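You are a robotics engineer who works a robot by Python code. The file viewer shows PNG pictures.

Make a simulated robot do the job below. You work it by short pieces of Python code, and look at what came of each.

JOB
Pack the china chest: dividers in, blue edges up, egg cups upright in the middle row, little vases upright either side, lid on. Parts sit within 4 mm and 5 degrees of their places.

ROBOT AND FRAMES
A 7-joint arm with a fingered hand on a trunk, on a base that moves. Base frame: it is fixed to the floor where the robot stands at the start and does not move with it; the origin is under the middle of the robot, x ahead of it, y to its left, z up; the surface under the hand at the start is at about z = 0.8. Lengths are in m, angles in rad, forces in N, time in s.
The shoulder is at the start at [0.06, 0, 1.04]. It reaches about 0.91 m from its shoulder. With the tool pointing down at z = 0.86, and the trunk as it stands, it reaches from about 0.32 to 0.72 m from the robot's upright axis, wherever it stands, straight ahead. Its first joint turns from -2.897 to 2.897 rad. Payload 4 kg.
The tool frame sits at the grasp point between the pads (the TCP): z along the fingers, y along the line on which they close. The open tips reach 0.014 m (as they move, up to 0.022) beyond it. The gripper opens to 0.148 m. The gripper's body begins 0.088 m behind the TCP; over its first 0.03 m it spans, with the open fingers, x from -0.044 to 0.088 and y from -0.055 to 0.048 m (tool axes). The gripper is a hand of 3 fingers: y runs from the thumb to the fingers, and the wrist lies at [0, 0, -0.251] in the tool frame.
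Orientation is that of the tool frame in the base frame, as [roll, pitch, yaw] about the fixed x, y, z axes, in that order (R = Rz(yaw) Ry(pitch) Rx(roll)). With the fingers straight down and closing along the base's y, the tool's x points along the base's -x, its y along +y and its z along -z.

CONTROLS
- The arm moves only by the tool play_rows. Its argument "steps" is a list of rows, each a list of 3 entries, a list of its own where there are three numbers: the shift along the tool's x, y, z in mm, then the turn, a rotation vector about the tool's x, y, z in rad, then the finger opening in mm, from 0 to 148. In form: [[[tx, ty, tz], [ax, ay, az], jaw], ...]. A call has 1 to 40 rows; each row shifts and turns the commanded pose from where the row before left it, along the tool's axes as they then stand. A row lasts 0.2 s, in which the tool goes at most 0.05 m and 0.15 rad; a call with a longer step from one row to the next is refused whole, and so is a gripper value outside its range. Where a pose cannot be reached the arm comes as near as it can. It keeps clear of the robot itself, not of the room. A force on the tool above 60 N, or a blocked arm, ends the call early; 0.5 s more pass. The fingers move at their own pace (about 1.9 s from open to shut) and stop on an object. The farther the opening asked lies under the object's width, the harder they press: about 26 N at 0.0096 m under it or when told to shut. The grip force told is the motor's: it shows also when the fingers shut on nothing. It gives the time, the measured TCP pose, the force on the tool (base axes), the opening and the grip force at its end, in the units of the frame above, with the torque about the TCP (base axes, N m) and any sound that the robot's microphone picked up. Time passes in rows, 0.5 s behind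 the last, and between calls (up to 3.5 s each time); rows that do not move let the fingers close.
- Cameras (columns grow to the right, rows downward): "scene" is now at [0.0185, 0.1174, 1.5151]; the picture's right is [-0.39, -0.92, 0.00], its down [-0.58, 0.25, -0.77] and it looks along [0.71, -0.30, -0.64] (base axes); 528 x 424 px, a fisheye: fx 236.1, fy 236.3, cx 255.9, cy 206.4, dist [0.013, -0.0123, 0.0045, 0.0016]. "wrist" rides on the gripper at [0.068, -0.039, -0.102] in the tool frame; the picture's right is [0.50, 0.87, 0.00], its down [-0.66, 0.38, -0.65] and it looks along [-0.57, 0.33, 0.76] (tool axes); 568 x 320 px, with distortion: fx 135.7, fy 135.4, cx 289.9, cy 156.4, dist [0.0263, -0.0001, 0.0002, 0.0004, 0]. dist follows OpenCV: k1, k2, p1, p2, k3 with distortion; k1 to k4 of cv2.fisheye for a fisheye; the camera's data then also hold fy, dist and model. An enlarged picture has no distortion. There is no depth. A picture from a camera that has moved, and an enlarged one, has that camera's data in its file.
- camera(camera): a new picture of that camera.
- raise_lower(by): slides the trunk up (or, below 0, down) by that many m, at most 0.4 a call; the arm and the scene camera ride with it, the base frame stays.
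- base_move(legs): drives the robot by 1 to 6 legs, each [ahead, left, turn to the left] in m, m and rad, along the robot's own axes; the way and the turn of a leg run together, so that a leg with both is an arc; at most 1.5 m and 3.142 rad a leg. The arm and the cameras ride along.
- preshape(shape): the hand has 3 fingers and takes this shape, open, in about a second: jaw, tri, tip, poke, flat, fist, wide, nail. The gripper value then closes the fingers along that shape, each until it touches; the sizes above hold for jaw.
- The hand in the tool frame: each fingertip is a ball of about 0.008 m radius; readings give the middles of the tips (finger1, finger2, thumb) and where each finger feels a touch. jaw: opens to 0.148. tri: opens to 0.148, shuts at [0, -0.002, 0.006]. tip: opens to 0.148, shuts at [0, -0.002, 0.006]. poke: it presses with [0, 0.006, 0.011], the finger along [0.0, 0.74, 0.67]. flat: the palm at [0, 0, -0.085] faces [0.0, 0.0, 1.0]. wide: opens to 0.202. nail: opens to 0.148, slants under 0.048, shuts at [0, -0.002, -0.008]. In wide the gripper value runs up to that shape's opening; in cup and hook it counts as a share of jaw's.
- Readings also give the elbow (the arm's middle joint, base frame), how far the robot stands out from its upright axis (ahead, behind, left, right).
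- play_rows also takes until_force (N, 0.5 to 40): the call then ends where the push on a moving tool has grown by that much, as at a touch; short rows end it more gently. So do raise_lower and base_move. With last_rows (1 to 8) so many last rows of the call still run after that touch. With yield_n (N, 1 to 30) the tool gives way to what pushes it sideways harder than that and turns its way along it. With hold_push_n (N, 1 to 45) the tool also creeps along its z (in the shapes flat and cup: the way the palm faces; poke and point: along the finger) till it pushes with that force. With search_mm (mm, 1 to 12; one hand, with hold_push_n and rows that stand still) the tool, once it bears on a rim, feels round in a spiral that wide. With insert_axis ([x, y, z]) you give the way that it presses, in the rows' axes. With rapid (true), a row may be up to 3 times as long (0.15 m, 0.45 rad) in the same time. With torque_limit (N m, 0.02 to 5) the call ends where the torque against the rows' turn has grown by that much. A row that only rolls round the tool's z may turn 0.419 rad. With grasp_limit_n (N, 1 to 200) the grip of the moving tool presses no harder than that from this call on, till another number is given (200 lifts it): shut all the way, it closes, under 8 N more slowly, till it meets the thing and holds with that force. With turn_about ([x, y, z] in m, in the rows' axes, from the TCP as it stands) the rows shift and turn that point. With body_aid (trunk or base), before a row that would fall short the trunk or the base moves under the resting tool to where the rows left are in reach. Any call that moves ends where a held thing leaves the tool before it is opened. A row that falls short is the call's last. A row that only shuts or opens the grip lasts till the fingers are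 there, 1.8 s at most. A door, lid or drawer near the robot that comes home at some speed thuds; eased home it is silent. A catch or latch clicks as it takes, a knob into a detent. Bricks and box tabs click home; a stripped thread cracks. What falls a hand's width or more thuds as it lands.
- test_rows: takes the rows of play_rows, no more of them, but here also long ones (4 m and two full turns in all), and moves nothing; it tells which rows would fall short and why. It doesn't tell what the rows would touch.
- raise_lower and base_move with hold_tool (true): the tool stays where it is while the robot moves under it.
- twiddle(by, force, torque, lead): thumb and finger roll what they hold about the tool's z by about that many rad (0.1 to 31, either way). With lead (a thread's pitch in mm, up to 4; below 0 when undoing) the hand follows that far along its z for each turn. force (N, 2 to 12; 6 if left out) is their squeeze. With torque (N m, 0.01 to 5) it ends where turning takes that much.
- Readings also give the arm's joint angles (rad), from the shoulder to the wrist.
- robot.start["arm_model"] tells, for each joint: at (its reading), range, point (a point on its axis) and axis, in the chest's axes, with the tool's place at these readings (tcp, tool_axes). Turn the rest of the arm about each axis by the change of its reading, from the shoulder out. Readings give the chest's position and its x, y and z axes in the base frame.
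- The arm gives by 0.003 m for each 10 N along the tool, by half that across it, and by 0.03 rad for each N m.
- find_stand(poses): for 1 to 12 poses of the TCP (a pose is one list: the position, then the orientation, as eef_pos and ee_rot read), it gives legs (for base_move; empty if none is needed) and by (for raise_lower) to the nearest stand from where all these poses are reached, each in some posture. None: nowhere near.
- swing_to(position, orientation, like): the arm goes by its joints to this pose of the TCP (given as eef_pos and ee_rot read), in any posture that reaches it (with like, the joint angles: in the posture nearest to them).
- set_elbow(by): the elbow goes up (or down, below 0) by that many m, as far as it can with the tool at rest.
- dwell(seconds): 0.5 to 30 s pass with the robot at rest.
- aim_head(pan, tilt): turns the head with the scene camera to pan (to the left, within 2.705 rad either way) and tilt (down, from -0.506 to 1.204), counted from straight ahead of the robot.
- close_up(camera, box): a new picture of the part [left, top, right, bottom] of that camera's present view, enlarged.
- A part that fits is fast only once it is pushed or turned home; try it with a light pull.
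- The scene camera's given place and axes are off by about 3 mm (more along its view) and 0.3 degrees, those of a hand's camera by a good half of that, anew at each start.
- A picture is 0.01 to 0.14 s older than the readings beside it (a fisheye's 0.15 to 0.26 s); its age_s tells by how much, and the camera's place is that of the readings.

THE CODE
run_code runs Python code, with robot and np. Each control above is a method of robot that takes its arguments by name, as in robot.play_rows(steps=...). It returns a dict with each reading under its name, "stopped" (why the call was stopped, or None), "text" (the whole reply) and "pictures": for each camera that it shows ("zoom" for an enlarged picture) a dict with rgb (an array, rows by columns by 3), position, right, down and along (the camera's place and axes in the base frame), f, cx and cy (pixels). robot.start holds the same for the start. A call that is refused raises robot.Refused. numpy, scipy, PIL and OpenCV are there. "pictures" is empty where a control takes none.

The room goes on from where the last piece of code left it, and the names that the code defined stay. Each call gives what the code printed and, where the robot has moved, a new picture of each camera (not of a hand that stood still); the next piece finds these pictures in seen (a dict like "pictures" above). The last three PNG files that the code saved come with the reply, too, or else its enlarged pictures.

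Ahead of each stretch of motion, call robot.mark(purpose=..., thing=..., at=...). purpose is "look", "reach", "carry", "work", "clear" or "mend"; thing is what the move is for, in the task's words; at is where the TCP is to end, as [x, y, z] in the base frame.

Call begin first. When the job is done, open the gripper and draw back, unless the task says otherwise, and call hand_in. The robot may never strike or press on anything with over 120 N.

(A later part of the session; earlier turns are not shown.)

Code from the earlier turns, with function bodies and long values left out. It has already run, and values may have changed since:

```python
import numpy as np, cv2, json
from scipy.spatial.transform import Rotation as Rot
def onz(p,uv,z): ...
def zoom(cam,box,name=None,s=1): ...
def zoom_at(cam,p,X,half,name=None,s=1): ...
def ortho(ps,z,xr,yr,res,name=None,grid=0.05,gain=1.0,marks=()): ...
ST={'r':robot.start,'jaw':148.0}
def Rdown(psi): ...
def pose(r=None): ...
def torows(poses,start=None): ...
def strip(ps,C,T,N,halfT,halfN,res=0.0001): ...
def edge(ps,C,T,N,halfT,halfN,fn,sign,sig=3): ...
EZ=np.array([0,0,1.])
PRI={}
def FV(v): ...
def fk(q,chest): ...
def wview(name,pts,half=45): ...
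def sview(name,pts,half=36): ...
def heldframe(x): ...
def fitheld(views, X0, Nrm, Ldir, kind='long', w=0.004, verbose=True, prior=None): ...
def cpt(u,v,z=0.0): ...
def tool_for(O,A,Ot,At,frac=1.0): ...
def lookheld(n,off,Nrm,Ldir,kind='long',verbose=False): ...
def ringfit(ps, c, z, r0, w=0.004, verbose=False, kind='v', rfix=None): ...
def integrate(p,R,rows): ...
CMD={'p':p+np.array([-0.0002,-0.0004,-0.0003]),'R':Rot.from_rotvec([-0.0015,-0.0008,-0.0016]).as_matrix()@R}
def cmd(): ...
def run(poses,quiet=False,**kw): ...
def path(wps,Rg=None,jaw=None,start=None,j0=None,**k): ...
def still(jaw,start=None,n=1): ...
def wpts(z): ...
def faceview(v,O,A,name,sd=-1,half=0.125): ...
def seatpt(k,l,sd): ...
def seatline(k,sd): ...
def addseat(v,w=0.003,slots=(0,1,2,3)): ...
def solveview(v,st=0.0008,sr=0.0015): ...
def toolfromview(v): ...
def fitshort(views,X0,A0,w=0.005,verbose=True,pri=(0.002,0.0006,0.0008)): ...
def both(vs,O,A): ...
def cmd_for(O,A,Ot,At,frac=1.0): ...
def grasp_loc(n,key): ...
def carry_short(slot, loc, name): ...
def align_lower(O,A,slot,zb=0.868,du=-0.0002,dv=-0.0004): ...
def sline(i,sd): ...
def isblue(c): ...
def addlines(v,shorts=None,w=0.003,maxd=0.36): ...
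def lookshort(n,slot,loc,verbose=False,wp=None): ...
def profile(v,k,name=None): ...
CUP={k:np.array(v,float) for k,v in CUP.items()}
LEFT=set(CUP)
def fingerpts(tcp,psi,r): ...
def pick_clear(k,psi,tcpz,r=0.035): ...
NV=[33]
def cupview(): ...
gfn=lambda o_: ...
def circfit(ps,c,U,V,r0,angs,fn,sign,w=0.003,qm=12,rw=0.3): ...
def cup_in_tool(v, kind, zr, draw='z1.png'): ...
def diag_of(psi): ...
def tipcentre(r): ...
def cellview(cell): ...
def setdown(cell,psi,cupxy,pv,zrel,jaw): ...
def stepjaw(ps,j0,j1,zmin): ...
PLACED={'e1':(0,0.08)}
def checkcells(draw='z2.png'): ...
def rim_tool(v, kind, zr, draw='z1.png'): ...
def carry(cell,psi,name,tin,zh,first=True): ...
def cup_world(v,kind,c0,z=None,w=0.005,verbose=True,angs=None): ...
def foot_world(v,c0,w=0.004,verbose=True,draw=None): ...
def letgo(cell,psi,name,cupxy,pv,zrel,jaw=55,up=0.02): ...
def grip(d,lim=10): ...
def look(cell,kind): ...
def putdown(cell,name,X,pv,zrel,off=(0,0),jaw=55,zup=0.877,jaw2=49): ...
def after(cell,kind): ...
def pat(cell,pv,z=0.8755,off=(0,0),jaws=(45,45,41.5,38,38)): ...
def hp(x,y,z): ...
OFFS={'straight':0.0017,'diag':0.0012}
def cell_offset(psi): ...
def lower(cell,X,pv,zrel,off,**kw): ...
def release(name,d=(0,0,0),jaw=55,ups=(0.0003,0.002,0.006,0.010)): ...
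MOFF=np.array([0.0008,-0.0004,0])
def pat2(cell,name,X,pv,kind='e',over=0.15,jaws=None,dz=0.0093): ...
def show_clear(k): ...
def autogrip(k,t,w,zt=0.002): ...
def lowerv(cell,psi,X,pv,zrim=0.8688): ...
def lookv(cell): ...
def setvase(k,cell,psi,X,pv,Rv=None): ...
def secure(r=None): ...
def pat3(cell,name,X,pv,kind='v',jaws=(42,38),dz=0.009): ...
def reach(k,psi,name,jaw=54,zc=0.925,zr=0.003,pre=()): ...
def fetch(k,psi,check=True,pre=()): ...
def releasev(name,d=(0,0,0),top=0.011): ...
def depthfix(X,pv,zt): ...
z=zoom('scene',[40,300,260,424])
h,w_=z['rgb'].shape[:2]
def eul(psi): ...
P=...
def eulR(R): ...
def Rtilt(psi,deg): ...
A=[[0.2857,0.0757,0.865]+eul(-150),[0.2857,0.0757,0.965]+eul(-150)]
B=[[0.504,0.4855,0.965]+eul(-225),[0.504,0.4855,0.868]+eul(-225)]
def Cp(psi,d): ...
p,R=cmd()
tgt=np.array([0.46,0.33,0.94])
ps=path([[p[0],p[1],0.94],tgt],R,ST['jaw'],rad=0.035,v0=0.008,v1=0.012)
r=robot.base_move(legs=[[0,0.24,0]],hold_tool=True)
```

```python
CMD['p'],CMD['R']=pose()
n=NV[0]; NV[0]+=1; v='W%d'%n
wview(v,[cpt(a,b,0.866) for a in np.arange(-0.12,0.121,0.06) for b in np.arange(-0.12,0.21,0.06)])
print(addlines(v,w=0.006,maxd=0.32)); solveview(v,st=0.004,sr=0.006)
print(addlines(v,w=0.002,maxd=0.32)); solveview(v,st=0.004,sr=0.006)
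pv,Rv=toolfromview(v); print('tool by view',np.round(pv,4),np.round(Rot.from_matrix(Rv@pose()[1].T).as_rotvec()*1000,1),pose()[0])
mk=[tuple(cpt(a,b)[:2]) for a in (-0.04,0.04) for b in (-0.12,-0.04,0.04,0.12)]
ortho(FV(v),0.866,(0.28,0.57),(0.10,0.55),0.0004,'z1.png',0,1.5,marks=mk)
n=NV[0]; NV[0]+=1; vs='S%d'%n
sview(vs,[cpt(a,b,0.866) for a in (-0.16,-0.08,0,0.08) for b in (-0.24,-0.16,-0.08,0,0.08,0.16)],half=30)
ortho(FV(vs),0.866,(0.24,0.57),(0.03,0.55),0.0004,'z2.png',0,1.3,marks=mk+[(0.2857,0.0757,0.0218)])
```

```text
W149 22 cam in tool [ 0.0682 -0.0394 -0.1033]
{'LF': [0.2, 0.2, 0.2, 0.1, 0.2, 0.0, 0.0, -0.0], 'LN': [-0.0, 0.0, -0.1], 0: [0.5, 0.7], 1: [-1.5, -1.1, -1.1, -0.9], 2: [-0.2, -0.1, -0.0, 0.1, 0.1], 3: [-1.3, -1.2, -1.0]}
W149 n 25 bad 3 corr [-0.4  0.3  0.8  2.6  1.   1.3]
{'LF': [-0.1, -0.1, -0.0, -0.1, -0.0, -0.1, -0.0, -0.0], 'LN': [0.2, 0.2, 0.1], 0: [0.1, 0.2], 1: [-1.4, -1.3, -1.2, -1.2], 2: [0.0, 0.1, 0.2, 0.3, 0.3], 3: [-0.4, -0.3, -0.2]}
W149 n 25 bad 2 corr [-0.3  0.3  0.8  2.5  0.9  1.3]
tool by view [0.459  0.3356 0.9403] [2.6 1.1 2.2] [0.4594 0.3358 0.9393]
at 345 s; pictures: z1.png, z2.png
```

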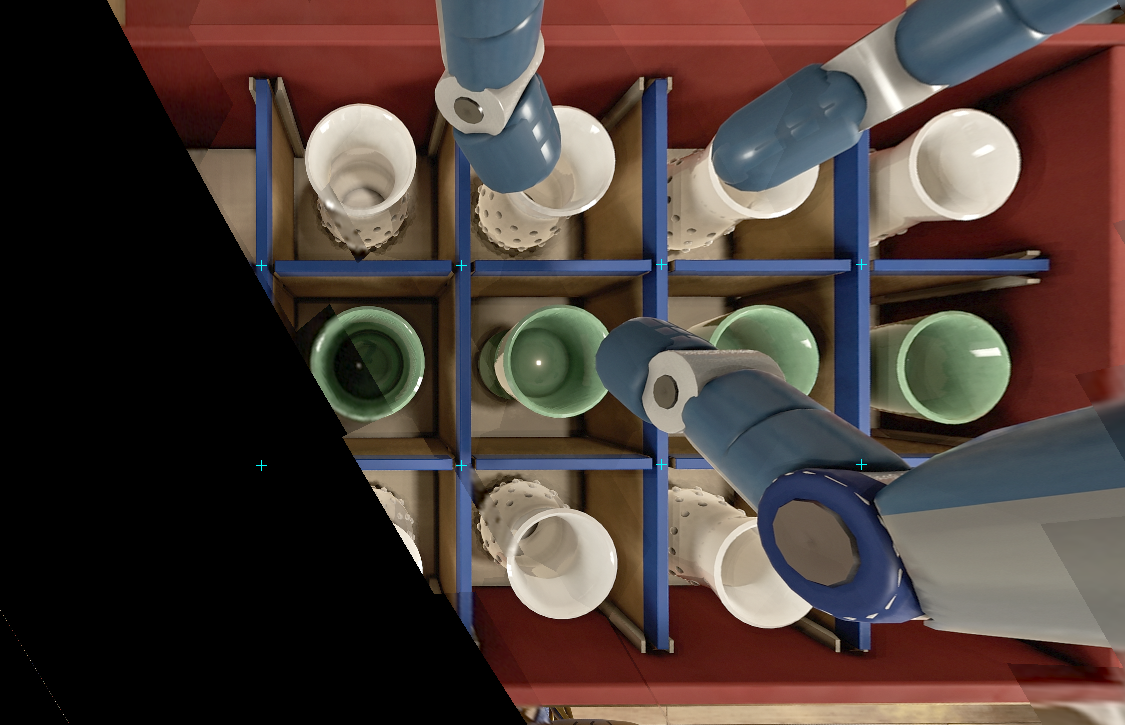

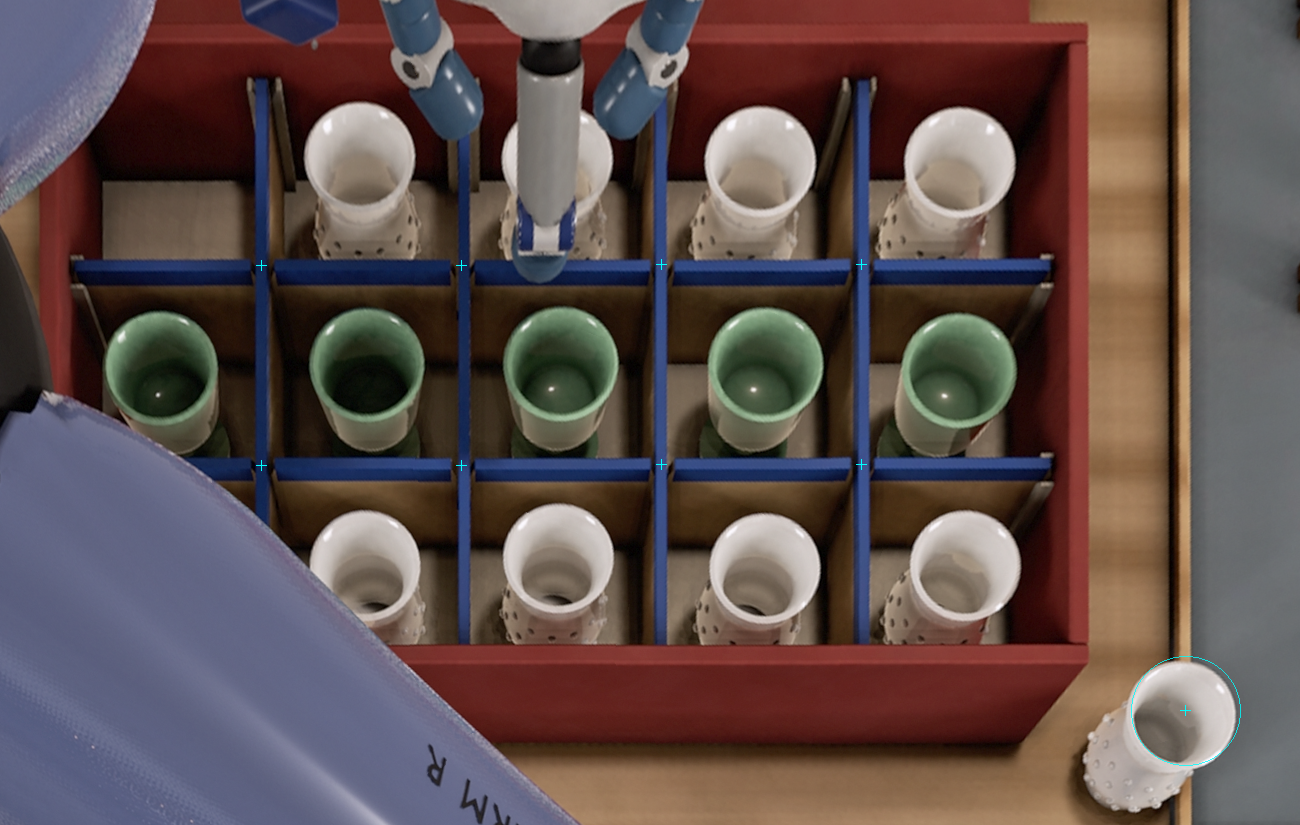

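```python
show_clear('v10')
g=np.r_[CUP['v10'][:2],CUP['v10'][2]+0.0025]; p,R=cmd(); L=np.linalg.norm((g-p)[:2])+0.07
robot.mark(purpose='reach',thing='little vase',at=g.tolist())
ps=path([[g[0],g[1],0.93],g],Rdown(np.radians(-145)),54,rad=0.035,turn=(0,1-0.045/L),v0=0.012,v1=0.006,acc=0.016)
ps=[(a,b,54) for a,b,c_ in ps]
tt=robot.test_rows(steps=torows(ps,cmd()))['text']; print(tt); assert tt.startswith('every')
r=run(ps)
checkcells('z2.png')
w=cupview(); t=rim_tool(w,'v',0.003); _=cup_in_tool(w,'v',t[2]); print(toolfromview(w)[0])
```

```text
v10 [0.2857 0.0757 0.862 ] -180:1 -165:12 -150:21 -135:20 -120:8 -105:-2 -90:-9 -75:-11 -60:1 -45:12 -30:21 -15:20 0:8 15:-2 30:-9 45:-11 60:1
every row is in reach
fingertips at the last pose, as now bent (base frame): [[0.317, 0.079, 0.859], [0.271, 0.047, 0.86], [0.266, 0.102, 0.86]]
t 347.7 pos [0.2843 0.0763 0.8649] psi -2.5346 zaxis [-0.0015  0.0021 -1.    ] F [-0.4, 1.0, 0.1] T [-0.01, -0.02, 0.03] gap 0.0554 grip 0.0 stopped None
    joints allow a turn about the tool's z of: [3.84, -2.967]
    err mm [-1.4  0.6  0.4] [ 2.1  1.5 -3.9]
S151 n 19 bad 0 corr [ 0.4  0.1  0.1  0.1  0.2 -0.2]
e1 (0, 0.08) off mm [ 1.1 -2.3] r 23.3 28/28
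e3 (0, 0.16) off mm [0.2 0.4] r 23.2 23/28
e5 (0, -0.16) off mm [-1.6  0.2] r 23.6 28/28
v3 (-0.08, 0.16) off mm [ 0.6 -0.4] r 22.0 28/28
v4 (-0.08, -0.16) off mm [-1.7 -1. ] r 22.0 28/28
v5 (0.08, -0.16) off mm [-1.   0.9] r 22.0 28/28
v6 (-0.08, 0.08) off mm [-1.5 -1.7] r 22.0 28/28
v7 (-0.08, -0.08) off mm [-0.9 -2.8] r 22.0 2/28
v9 (0.08, 0.08) off mm [1.4 0.1] r 22.0 14/28
W152 7 cam in tool [ 0.0689 -0.0397 -0.1028]
rim (by radius) in tool [ 1.1 -0.   3.6] r 21.78 31/38 world [0.2855 0.0779 0.8626]
rim in tool [-0.1  0.6  3.6] r 20.87 20/38 world [0.2849 0.0767 0.8626]
foot in tool [ 0.6  0.3 49.6] r 21.49 16/29 world [0.2852 0.0774 0.8166]
[0.28458979 0.07727156 0.86614146]
at 348 s; pictures: scene, wrist, z2.png, z1.png
```

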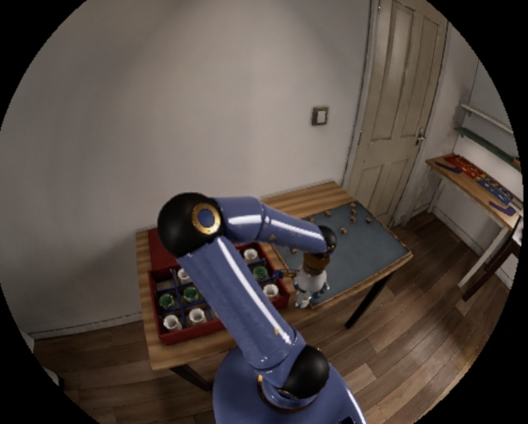

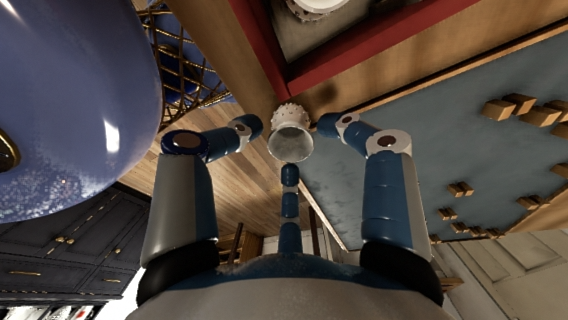

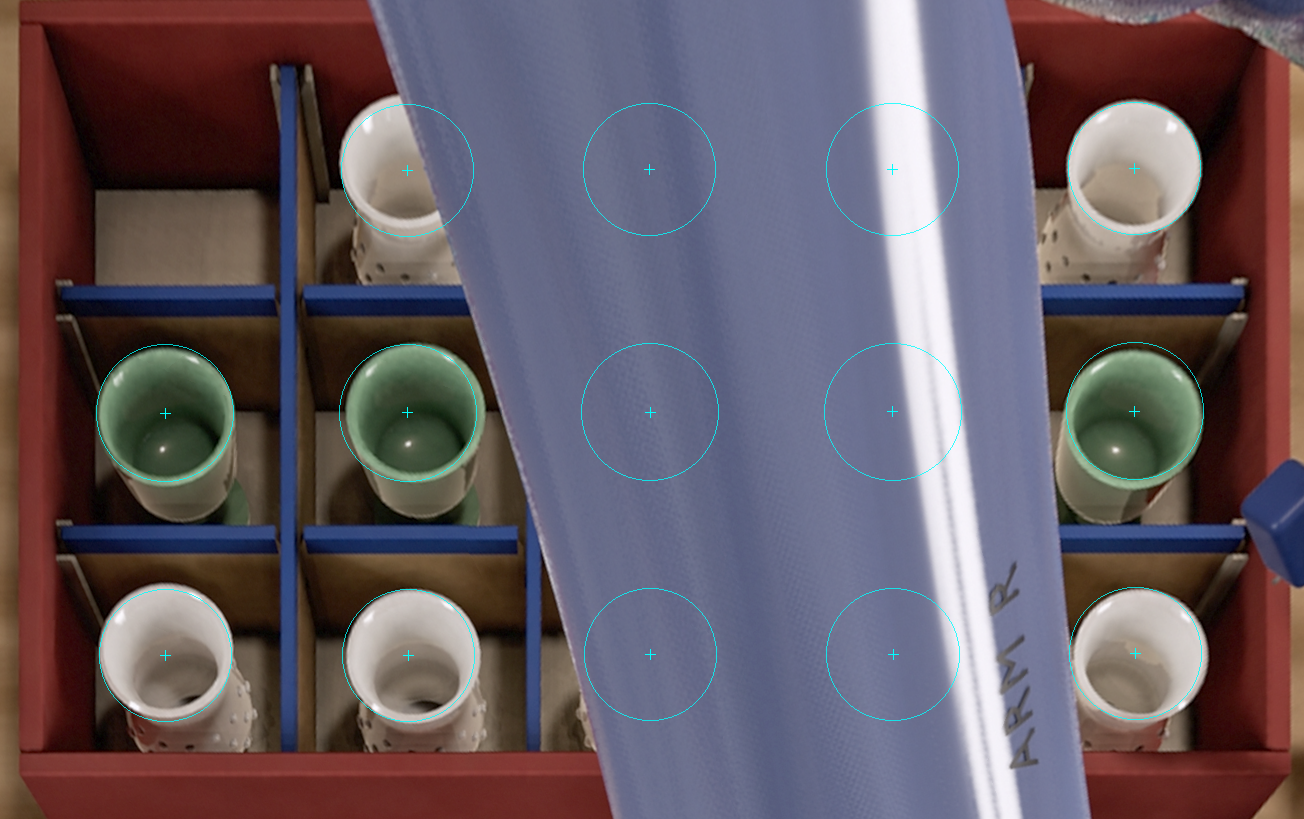

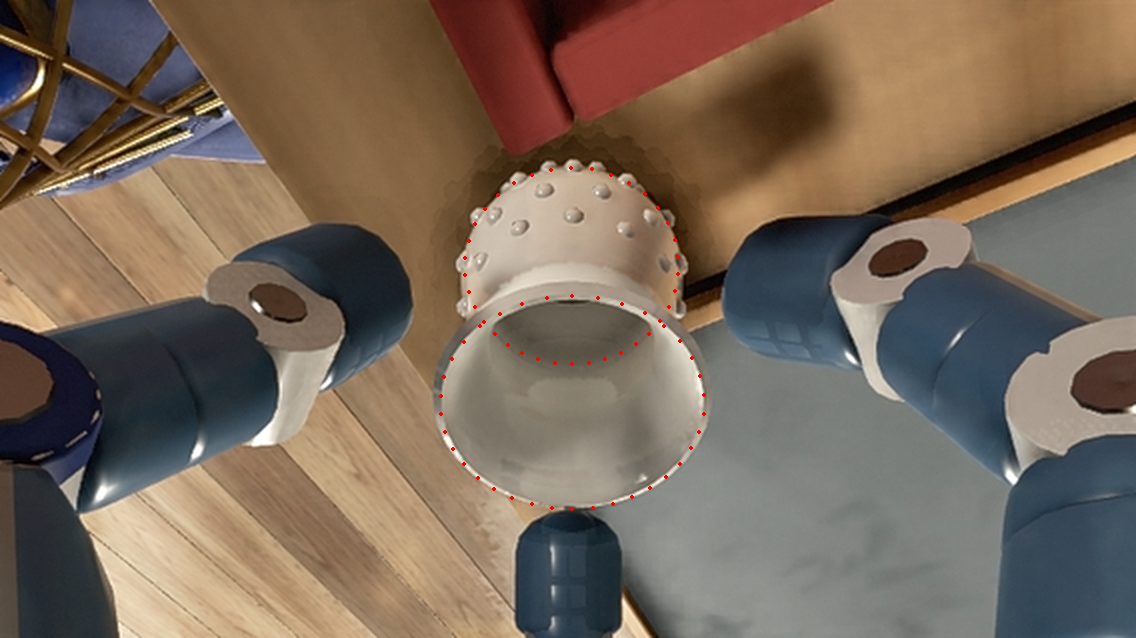

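```python
t=autogrip('v10',t,w,zt=0.0025); secure(); zg=0.5*(pose()[0][2]+toolfromview('W%d'%(NV[0]-1))[0][2])-0.862; print('grip height',round(zg*1000,1))
cell=(0.08,0.16); psi=-225; OFFS['diag']=0.0008; print(cell_offset(psi))
r=carry(cell,psi,'little vase',np.r_[tipcentre(ST['r'])[0]+MOFF[:2]*0.5,0],0.878)
v,pv,X=lookv(cell)
```

```text
grip shift [ 0.4 -0.1 -1. ] zest 3.5
t 349.1 pos [0.2848 0.0755 0.8648] psi -2.5346 zaxis [-9.0e-04  1.3e-03 -1.0e+00] F [-0.3, 0.3, -1.2] T [-0.03, -0.01, -0.02] gap 0.038 grip 10.0 stopped None
    touch: [[0.0175, 0.0111, 0.0041], [-0.0169, 0.0098, 0.0037], [-0.0015, -0.0206, 0.0039]] | joints allow a turn about the tool's z of: [3.84, -2.967]
    err mm [-1.1 -0.2  1.3] [ 1.   0.7 -3.3]
['fingertips: [[0.0232, 0.0127, 0.0047], [-0.0218, 0.0126, 0.005], [-0.0002, -0.0262, 0.0067]]']
W153 7 cam in tool [ 0.0684 -0.0398 -0.1018]
rim (by radius) in tool [ 0.1 -0.1  1.9] r 21.93 31/38 world [0.2847 0.0768 0.863 ]
(array([ 0.00072871, -0.00027061]), np.float64(0.025946012836540862))
rim in tool [ 0.2 -0.2  1.9] r 21.93 23/38 world [0.2848 0.0769 0.863 ]
foot in tool [-0.2 -0.1 47.9] r 21.47 15/29 world [0.2845 0.0766 0.817 ]
touch above tips by 1.6
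grip height 2.8
[0.0008 0.0008 0.    ]
t 353.4 pos [0.5007 0.4881 0.878 ] psi 2.3616 zaxis [-0.0061  0.0024 -1.    ] F [-0.2, -0.7, -0.6] T [-0.02, -0.03, -0.01] gap 0.0378 grip 9.8 stopped None
    touch: [[0.0172, 0.0106, 0.0044], [-0.0174, 0.0095, 0.0034], [-0.0024, -0.0195, 0.0023]] | joints allow a turn about the tool's z of: [0.873, -5.411]
    err mm [-2.6  1.2  0. ] [2.4 6.1 3.6]
W154 17 cam in tool [ 0.0673 -0.0408 -0.1031]
W154 n 13 bad 0 corr [ 1.7  0.4  0.1 -0.8  1.  -0.9]
rim (by radius) in tool [0.1 0.3 0.5] r 22.01 38/38 world [0.5007 0.4879 0.879 ]
rim in tool [0.1 0.2 0.5] r 21.91 29/38 world [0.5008 0.4879 0.879 ]
foot in tool [ 0.5  0.  46.5] r 21.06 18/29 world [0.5009 0.4879 0.833 ]
tool by view [0.5008 0.4882 0.8795] rim off [-3.   2.3] belly off [-2.8  2.3] rim z 0.879 tips [-0.2  0.3 24.9] tip z [4.3 5.  5.1]
at 353 s; pictures: scene, wrist, z1.png
```

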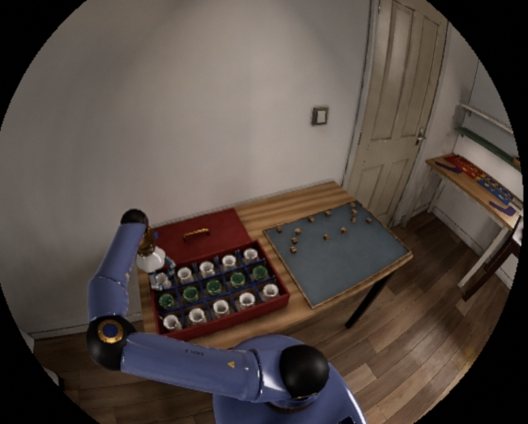

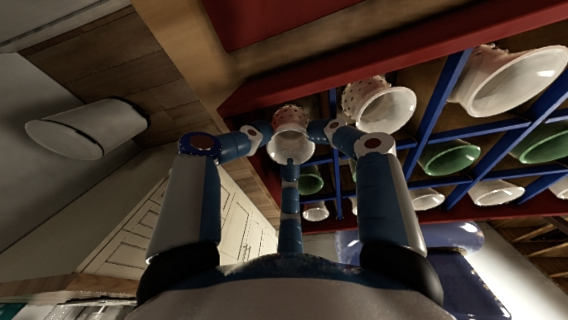

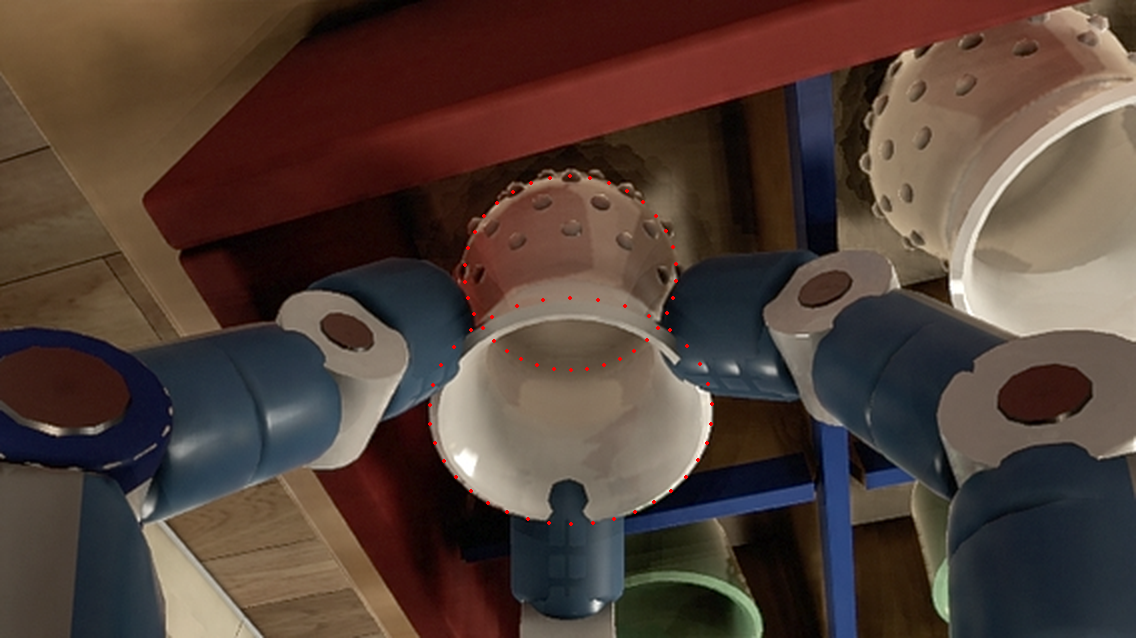

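```python
X[2]=pv[2]-0.0009
tin=cmd()[1].T@(X-pv)
r=lowerv(cell,psi,X,pv,0.8703)
v=cellview(cell); pv,Rv=toolfromview(v); X=pv+Rv@tin
e=np.r_[(cpt(*cell)+cell_offset(psi)-X)[:2],0.8681-X[2]]; print('left',np.round(e*1000,1)); assert np.linalg.norm(e[:2])<0.003 and -0.004<e[2]<0.001
p,R=cmd(); exy=np.r_[e[:2]*0.7,0]; q=p+exy+EZ*e[2]
g_=ST['r']['finger_gap']*1000; j1=max(44.5,g_+8); j2=j1+3.2
r=run([(p+exy+EZ*e[2]*0.3,R,30),(q,R,30),(q,R,30)])
r=releasev('little vase')
PLACED['v10']=cell; LEFT.remove('v10')
v,pv,X=after(cell,'v'); vs=checkcells('z2.png')
```

```text
shift [ 3.7 -1.5 -8.3]
t 354.4 pos [0.5052 0.4856 0.869 ] psi 2.3616 zaxis [-0.0047  0.001  -1.    ] F [0.3, -0.3, 0.0] T [-0.01, 0.03, 0.0] gap 0.0381 grip 6.9 stopped None
    touch: [[0.0166, 0.0121, 0.0043], [-0.0169, 0.0101, 0.0045], [-0.0016, -0.0196, 0.0024]] | joints allow a turn about the tool's z of: [0.873, -5.411]
    err mm [-1.4  0.1 -0.7] [0.6 3.8 3. ]
W155 17 cam in tool [ 0.0695 -0.0399 -0.1035]
W155 n 14 bad 0 corr [ 0.7  1.2  0.8 -1.3  0.8 -1. ]
left [-0.8  1.8 -2.1]
t 355.1 pos [0.506  0.4872 0.8681] psi 2.3616 zaxis [-0.0047  0.001  -1.    ] F [-0.6, 0.5, 0.4] T [0.02, -0.01, 0.0] gap 0.0384 grip 6.7 stopped None
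    touch: [[0.0172, 0.0128, 0.0042], [-0.0174, 0.0099, 0.0043], [-0.0019, -0.0198, 0.0031]] | joints allow a turn about the tool's z of: [0.873, -5.411]
    err mm [0.2 0.4 0.6] [0.5 3.2 2.6]
t 357.4 pos [0.5061 0.4863 0.8788] psi 2.3616 zaxis [-0.0047  0.001  -1.    ] F [0.8, 0.0, -0.3] T [0.01, 0.0, 0.02] gap 0.05 grip 0.1 stopped None
    joints allow a turn about the tool's z of: [0.873, -5.411]
    err mm [ 0.2 -0.5  0.2] [0.4 2.7 2.2]
W156 17 cam in tool [ 0.0659 -0.0393 -0.103 ]
W156 n 13 bad 0 corr [ 1.5 -0.8  0.  -0.5  1.1 -1. ]
W156 rim [0.504  0.4862 0.868 ] r 21.3 34/45
W156 rim [0.5047 0.4865 0.868 ] r 22.0 42/45
tool [0.505  0.4862 0.8796] rim off [1.  0.9] foot off None tips [ 0.1  1.5 33. ]
S157 n 42 bad 0 corr [ 0.1  0.3  0.3  0.  -0.1 -0.2]
e1 (0, 0.08) off mm [ 1.2 -1.9] r 23.4 27/28
e2 (0, -0.08) off mm [ 0.8 -1.7] r 23.6 25/28
e3 (0, 0.16) off mm [0.2 0.8] r 23.3 22/28
e4 (0, 0) off mm [1.6 0.6] r 23.4 28/28
e5 (0, -0.16) off mm [-1.5  0.8] r 23.6 27/28
v1 (0.08, 0) off mm [0.5 1.9] r 22.0 28/28
v2 (0.08, -0.08) off mm [-0.5  1.1] r 22.0 28/28
v3 (-0.08, 0.16) off mm [0.7 0. ] r 22.0 28/28
v4 (-0.08, -0.16) off mm [-1.5 -0.4] r 22.0 28/28
v5 (0.08, -0.16) off mm [-0.9  1.5] r 22.0 28/28
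v6 (-0.08, 0.08) off mm [-1.4 -1.2] r 22.0 28/28
v8 (-0.08, 0) off mm [1.5 1.7] r 22.0 28/28
v7 (-0.08, -0.08) off mm [-2.5 -0.5] r 22.0 28/28
v9 (0.08, 0.08) off mm [1.4 0.6] r 22.0 28/28
v10 (0.08, 0.16) off mm [0.8 0.2] r 21.7 16/28
at 358 s; pictures: scene, wrist, z1.png, z2.png
```

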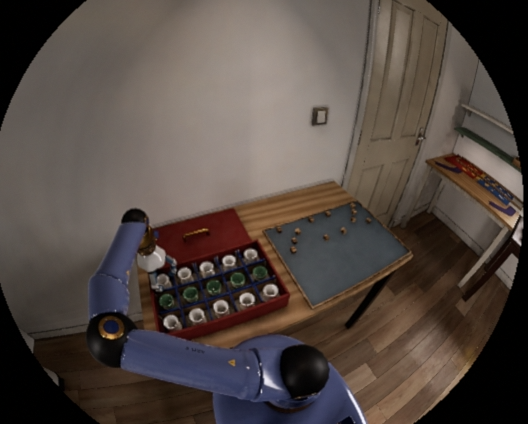

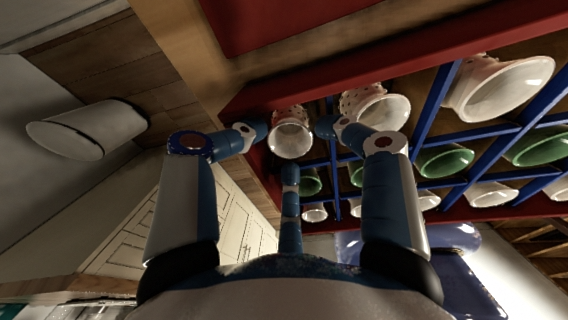

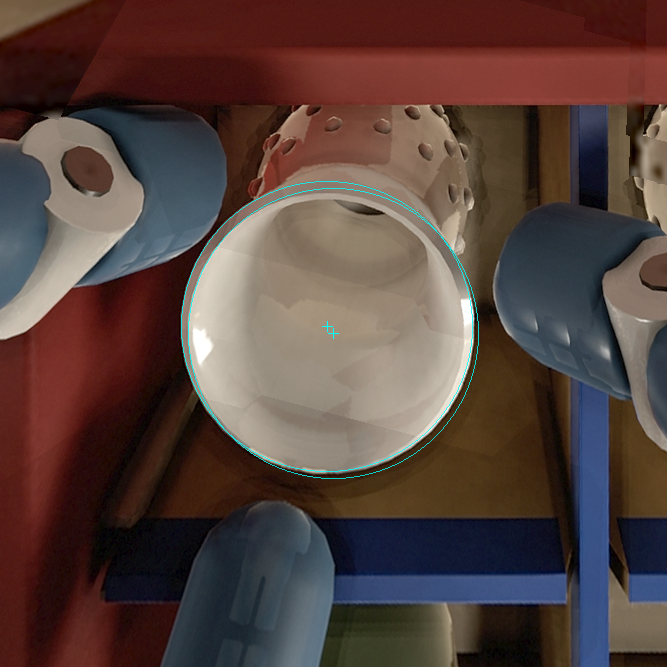

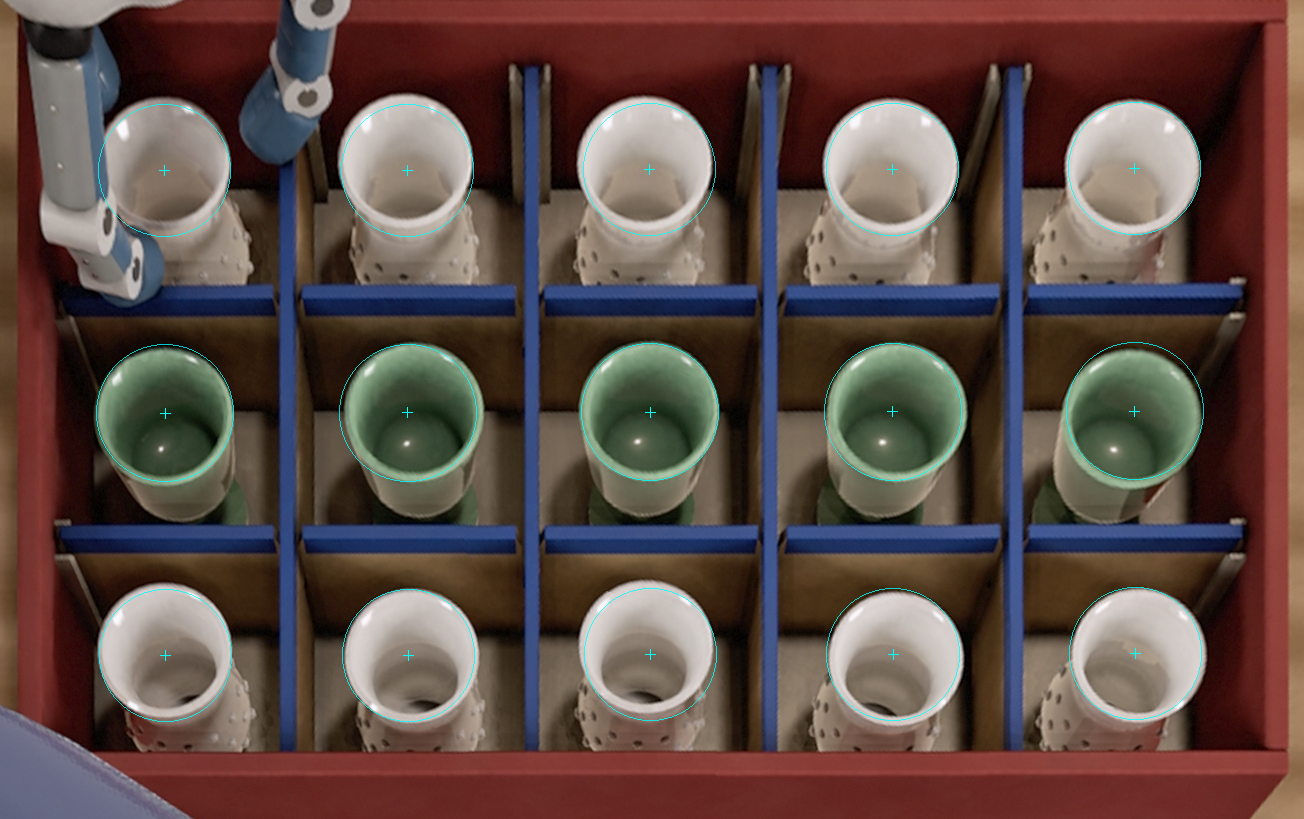

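```python
pts=[np.array([x,y,0.81]) for x in np.arange(0.60,0.87,0.06) for y in np.arange(0.11,0.56,0.06)]+[cpt(a,b,0.866) for a in (-0.08,0,0.08) for b in (-0.16,-0.08,0,0.08,0.16)]
sview('SL2',pts,half=24); addlines('SL2',w=0.002)
for a in 'xyz': PRI['SL2_t'+a]=(0,0.0006); PRI['SL2_r'+a]=(0,0.0005)
solveview('SL2')
ortho(FV('SL2'),0.812,(0.56,0.87),(0.09,0.57),0.0004,'z1.png',0.02,1.3)
z=zoom('wrist',[170,0,330,110],'z2.png',2)
zl=zoom_at('scene',[0.707,0.326,0.83],24) if False else None
```

```text
SL2 n 42 bad 0 corr [ 0.1  0.3  0.3  0.  -0.  -0.2]
at 358 s; pictures: z1.png, z2.png
```

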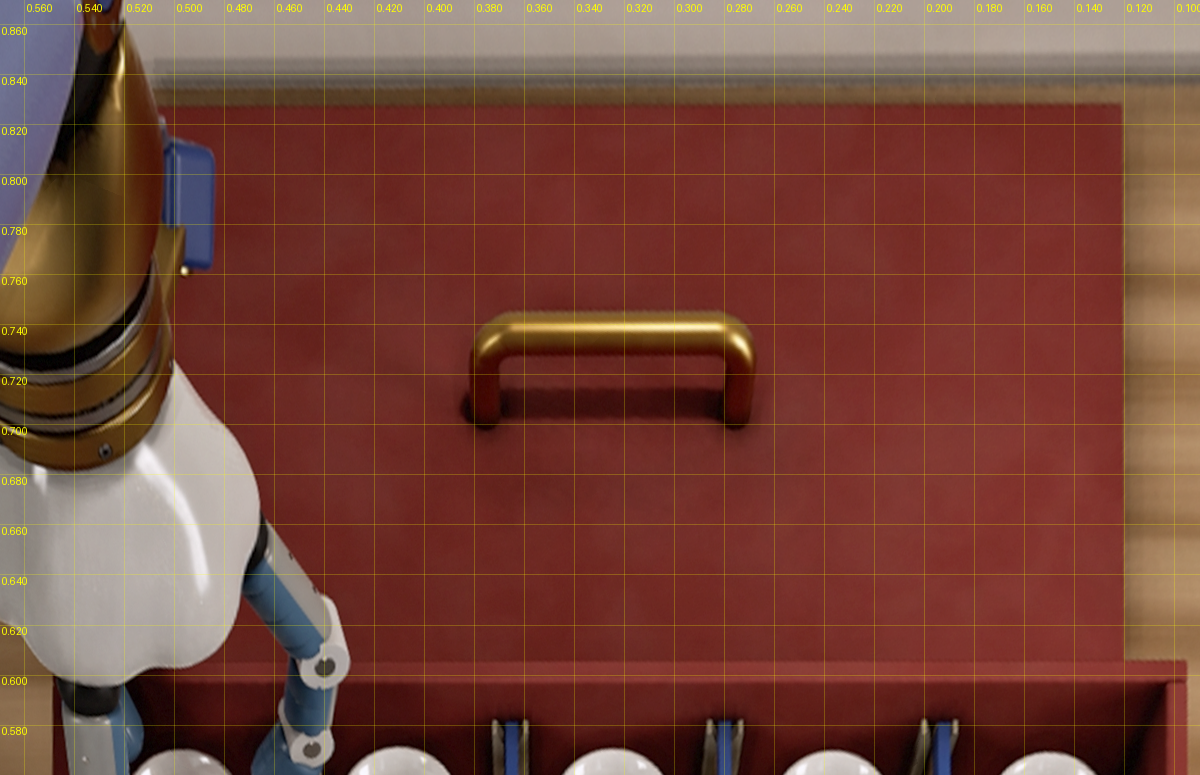

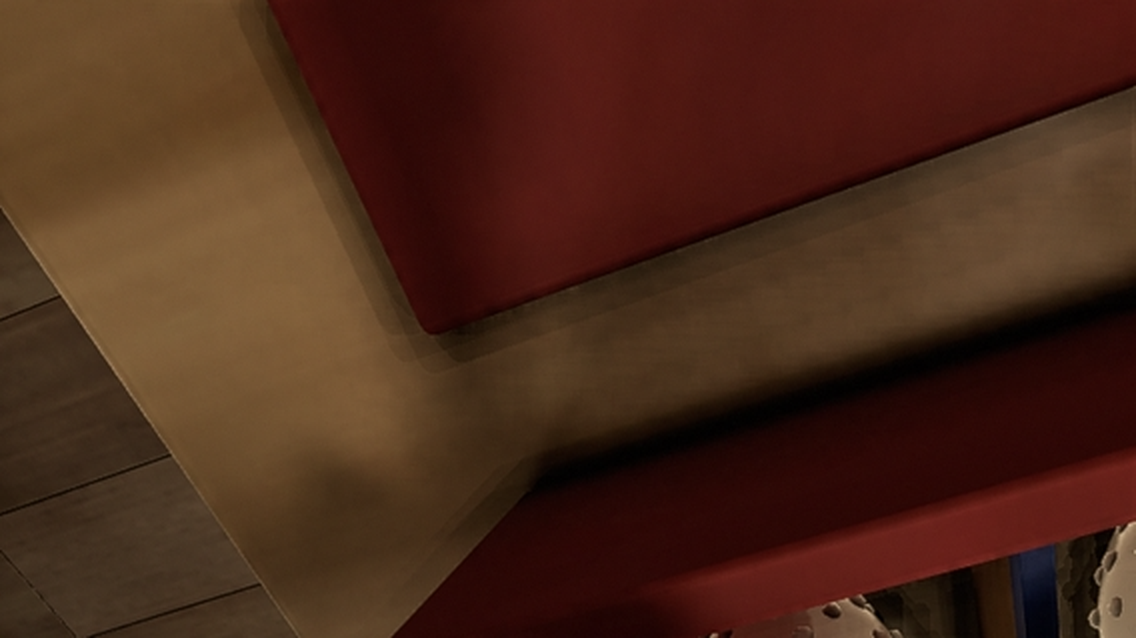

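```python
red=lambda o: 300*(o[:,0]-o[:,1])/(o[:,0]+o[:,1]+10)
EX=np.array([1.,0,0]); EY=np.array([0,1.,0])
def lidedges(v,z0=0.812,which='FRLN',box=(0.577,0.828,0.121,0.531),w=0.007):
    ps=FV(v); out={}
    for k in which:
        if k in 'FN': Cs=[np.array([box[1] if k=='F' else box[0],y,z0]) for y in np.arange(0.14,0.52,0.03)]; T=EY; N=EX*(1 if k=='F' else -1)
        else: Cs=[np.array([x,box[3] if k=='L' else box[2],z0]) for x in np.arange(0.59,0.82,0.025)]; T=EX; N=EY*(1 if k=='L' else -1)
        pts=[]
        for C in Cs:
            try: e,q=edge(ps,C,T,N,0.006,w,red,-1,sig=4)
            except Exception: continue
            if e is None or q<25: continue
            ns,oo=strip(ps,C+N*e,T,N,0.006,0.004)
            if ns is None: continue
            a,b=red(oo[:6]).mean(),red(oo[-6:]).mean()
            if a>110 and 10<b<95: pts.append(C+N*e)
        if len(pts)>=2: out[k]=np.array(pts); print(v,k,'cam',np.round(ps[0]['position'],3),np.round(out[k][:,0 if k in 'FN' else 1]*1000,1))
    return out
LE={v:lidedges(v) for v in ('S0','S1','SL1','SL2','W156','W155','W148','W147','W121','W115','W149','W88','W94')}
```

```text
S0 F cam [0.017 0.112 1.517] [828.9 828.9 828.9 829.  828.9 828.8 828.9 828.8 828.8 828.6 828.9 828.6
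 828.6]
S0 R cam [0.017 0.112 1.517] [119.8 119.8 119.9 119.9 120.1 120.  120.2 120.2 120.3 120.4]
S0 L cam [0.017 0.112 1.517] [530.9 531.  531.1 531.2 531.2 531.2 531.2 531.3 531.3]
S0 N cam [0.017 0.112 1.517] [581.5 581.2 581.4]
S1 F cam [0.017 0.112 1.517] [828.3 828.3 828.7 828.8 828.7 828.5 828.5 828.5 828.5 828.2 828.1 828.2
 828.1]
S1 R cam [0.017 0.112 1.517] [119.8 119.9 120.  119.9 120.1 120.1 120.1 120.1 120.2 120.2]
S1 L cam [0.017 0.112 1.517] [530.8 530.8 531.  531.  531.1 531.1 531.  531.1 531.1]
S1 N cam [0.017 0.112 1.517] [581.6 581.5 581.2]
SL1 F cam [0.017 0.113 1.517] [828.9 828.9 828.7 828.8 828.7 828.3 828.3 828.5 828.7 828.5 828.5 828.3
 828.1]
SL1 R cam [0.017 0.113 1.517] [119.8 119.7 119.9 119.8 120.3 120.3 120.3 120.3 120.5 120.5]
SL1 L cam [0.017 0.113 1.517] [527.6 529.8 526.4]
SL1 N cam [0.017 0.113 1.517] [582.  571.2]
SL2 F cam [0.016 0.356 1.517] [828.4 828.4 828.4 828.5 828.4 828.2 828.3 828.2 828.2 828.  827.9 827.8
 827.7]
SL2 R cam [0.016 0.356 1.517] [120.6 120.7 120.7 120.9 120.9 121.1 121.1 121.2 121.3]
SL2 N cam [0.016 0.356 1.517] [582.2 582.2 574.3 570.7]
W156 N cam [0.578 0.467 0.977] [577.8 577.6 577.4]
W155 N cam [0.579 0.466 0.968] [578.1 577.9 577.8]
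W148 F cam [0.469 0.471 0.977] [823.6 823.5 823.5 824.9 824.9 825.  825.2]
W148 R cam [0.469 0.471 0.977] [120.3 123.4 124.4 124.7 123.6 125.1]
W148 L cam [0.469 0.471 0.977] [531.  531.  531.  531.1 531.1 531.2 531.1 531.  531.1]
W147 F cam [0.467 0.47  0.966] [823.  823.5 823.4 823.5 823.5 823.5 823.6 823.8]
W147 R cam [0.467 0.47  0.966] [120.4 123.6 123.6 125.  123.7]
W147 L cam [0.467 0.47  0.966] [530.  530.1 530.1 530.2 530.1 530.2 530.2 530.2 530.2]
W147 N cam [0.467 0.47  0.966] [577.7 577.2]
W121 F cam [0.485 0.093 0.977] [828.8 828.7 828.6 828.4 828.  824.5]
W121 R cam [0.485 0.093 0.977] [118.3 118.1 118.3 118.2 118.6 118.3 118.5 118.3 118.6 118.8]
W121 L cam [0.485 0.093 0.977] [526.2 526.6 527.2 527.4]
W115 F cam [0.485 0.095 0.977] [827.1 826.8 826.7 826.6 826.4 823.7]
W115 R cam [0.485 0.095 0.977] [119.2 118.9 119.2 118.9 119.3 119.  119.2 119.2 119.3 119.5]
W115 L cam [0.485 0.095 0.977] [526.8 526.3 526.5]
W149 F cam [0.421 0.4   1.038] [823.4 824.9 825.3 825.5 825.8 825.9 826.1]
W149 R cam [0.421 0.4   1.038] [121.  121.3 121.4 121.5 121.6 121.8 125.  124.6 125.2]
W149 L cam [0.421 0.4   1.038] [531.6 531.7 531.9 531.9 532.  532.  532.1 532.2]
W88 F cam [0.469 0.39  0.977] [824.3 826.3 826.7 827.3 827.4 827.6 827.9]
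W88 R cam [0.469 0.39  0.977] [120.  120.1 123.3 122.8 123.7 122.6 124.1]
W88 N cam [0.469 0.39  0.977] [573.9 570.8]
W94 F cam [0.465 0.312 0.978] [826.2 826.4 826.4 826.7 827.1 827.4]
W94 R cam [0.465 0.312 0.978] [120.4 120.6 120.6 122.6 122.3 122.6]
W94 N cam [0.465 0.312 0.978] [575.7 574.7 575.7]
at 358 s; pictures: none, as the robot has not moved
```

```python
BAR=np.array([0.7038,0.3257,0.8435]); BT=np.array([0,-0.0047,0.0005])
def lidplan(psi,tilt):
    Rg=Rot.from_euler('z',0.002).as_matrix()@Rtilt(psi,tilt); g=BAR-Rg@BT; p,R=cmd(); pre=g-Rg[:,2]*0.075
    L=np.linalg.norm(pre-p)+0.13
    ps=path([[p[0],p[1],0.93],pre,g],Rg,54,rad=[0.028,0.04],turn=(0.03/L,1-0.055/L),v0=0.008,v1=0.006,acc=0.016)
    ps=stepjaw(ps,ST['jaw'],54,0.905)
    return ps,g,Rg
for psi_ in (-270,-90):
    ps,g,Rg=lidplan(psi_,15)
    more=[(g+EZ*0.05,Rg,0),(g+EZ*0.105,Rg,0),(g+[-0.1,0,0.105],Rg,0),(g+[-0.2,0,0.105],Rg,0),(g+[-0.28,0,0.105],Rg,0),(g+[-0.28,0,0.07],Rg,0)]
    print(psi_,len(ps),np.round(g,4),robot.test_rows(steps=torows(ps+more,cmd()))['text'])
print(ST['r']['text'])
```

```text
-270 12 [0.6991 0.3257 0.8428] every row is in reach
fingertips at the last pose, as now bent (base frame): [[0.404, 0.298, 0.903], [0.404, 0.355, 0.903], [0.45, 0.326, 0.917]]
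-90 22 [0.7082 0.3257 0.8452] every row is in reach
fingertips at the last pose, as now bent (base frame): [[0.446, 0.354, 0.915], [0.446, 0.297, 0.915], [0.399, 0.326, 0.903]]
time_s: 357.4
eef_pos: [0.5061, 0.4863, 0.8788]
ee_rot: [3.139, 0.004, -0.78]
contact_force: [0.8, 0.0, -0.3]
wrist_torque: [0.01, 0.0, 0.02]
finger_gap: 0.05
gripper_force: 0.1
shape: jaw
fingertips: [[0.0288, 0.018, 0.0058], [-0.029, 0.0171, 0.0064], [0.0008, -0.0315, 0.005]]
joint angles: [1.876, -1.183, 1.721, 1.583, 1.182, 1.431, 2.098]
elbow: [0.1872, 0.5344, 1.1612]
joints allow a turn about the tool's z of: [0.873, -5.411]
trunk travel left (down, up): [-0.476, 0.114]
robot x, y, heading: [-0.0012, 0.2454, 0.005]
stands out: [0.614, 0.285, 0.362, 0.295]
chest position: [-0.0002, 0.2442, 1.0405]
chest axes: [[1.0, 0.0058, -0.0001], [-0.0058, 1.0, -0.0002], [0.0001, 0.0002, 1.0]]
head pan, tilt: [-0.405, 0.688]
at 358 s; pictures: scene, wrist
```

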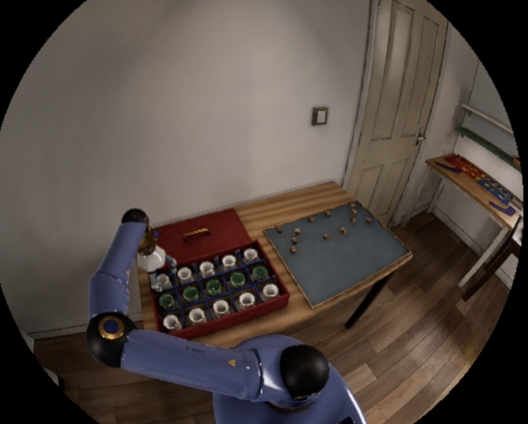

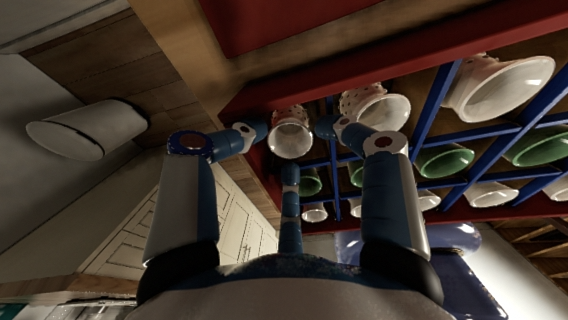

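```python
ps,g,Rg=lidplan(-270,15)
robot.mark(purpose='reach',thing='lid',at=g.tolist())
r=run(ps); print(r['text'])
def lidview():
    n=NV[0]; NV[0]+=1; v='W%d'%n; p,R=pose(); B=p+R@BT
    pts=[B+[0,b,0] for b in (-0.04,0,0.04)]+[B+[a,b,-0.0315] for a in (-0.125,0,0.125) for b in (-0.205,-0.1,0,0.1,0.205)]+[cpt(a,b,0.866) for a in (-0.08,0,0.08) for b in (-0.12,0,0.12)]
    wview(v,pts); return v
v=lidview()
ortho(FV(v),0.8435,(0.64,0.77),(0.25,0.40),0.00015,'z1.png',0.01,1.3,marks=[(BAR[0],BAR[1])])
ortho(FV(v),0.812,(0.54,0.87),(0.09,0.57),0.0005,'z2.png',0.02,1.3)
```

```text
t 360.4 pos [0.6985 0.3253 0.8431] psi 1.5723 zaxis [ 0.2596  0.0014 -0.9657] F [-0.2, -0.7, -0.3] T [0.0, 0.0, 0.02] gap 0.0538 grip 0.1 stopped None
    joints allow a turn about the tool's z of: [0.349, -5.934]
    err mm [-0.6 -0.4  0.3] [ 1.  -0.8 -0.2]
time_s: 360.4
eef_pos: [0.6985, 0.3253, 0.8431]
ee_rot: [-2.879, 0.001, -1.569]
contact_force: [-0.2, -0.7, -0.3]
wrist_torque: [0.0, 0.0, 0.02]
finger_gap: 0.0538
gripper_force: 0.1
shape: jaw
fingertips: [[0.0307, 0.0171, 0.006], [-0.0296, 0.0182, 0.0056], [0.0004, -0.0357, 0.0056]]
joint angles: [2.429, -1.306, 1.836, 1.23, 1.351, 1.187, 2.658]
elbow: [0.3296, 0.4316, 1.1223]
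joints allow a turn about the tool's z of: [0.349, -5.934]
trunk travel left (down, up): [-0.476, 0.114]
robot x, y, heading: [-0.0012, 0.2454, 0.005]
stands out: [0.76, 0.285, 0.309, 0.295]
chest position: [-0.0005, 0.2438, 1.0419]
chest axes: [[1.0, 0.0058, 0.0], [-0.0058, 1.0, -0.0001], [0.0, 0.0001, 1.0]]
head pan, tilt: [-0.405, 0.688]
W158 19 cam in tool [ 0.0684 -0.0387 -0.1016]
at 360 s; pictures: scene, wrist, z1.png, z2.png
```

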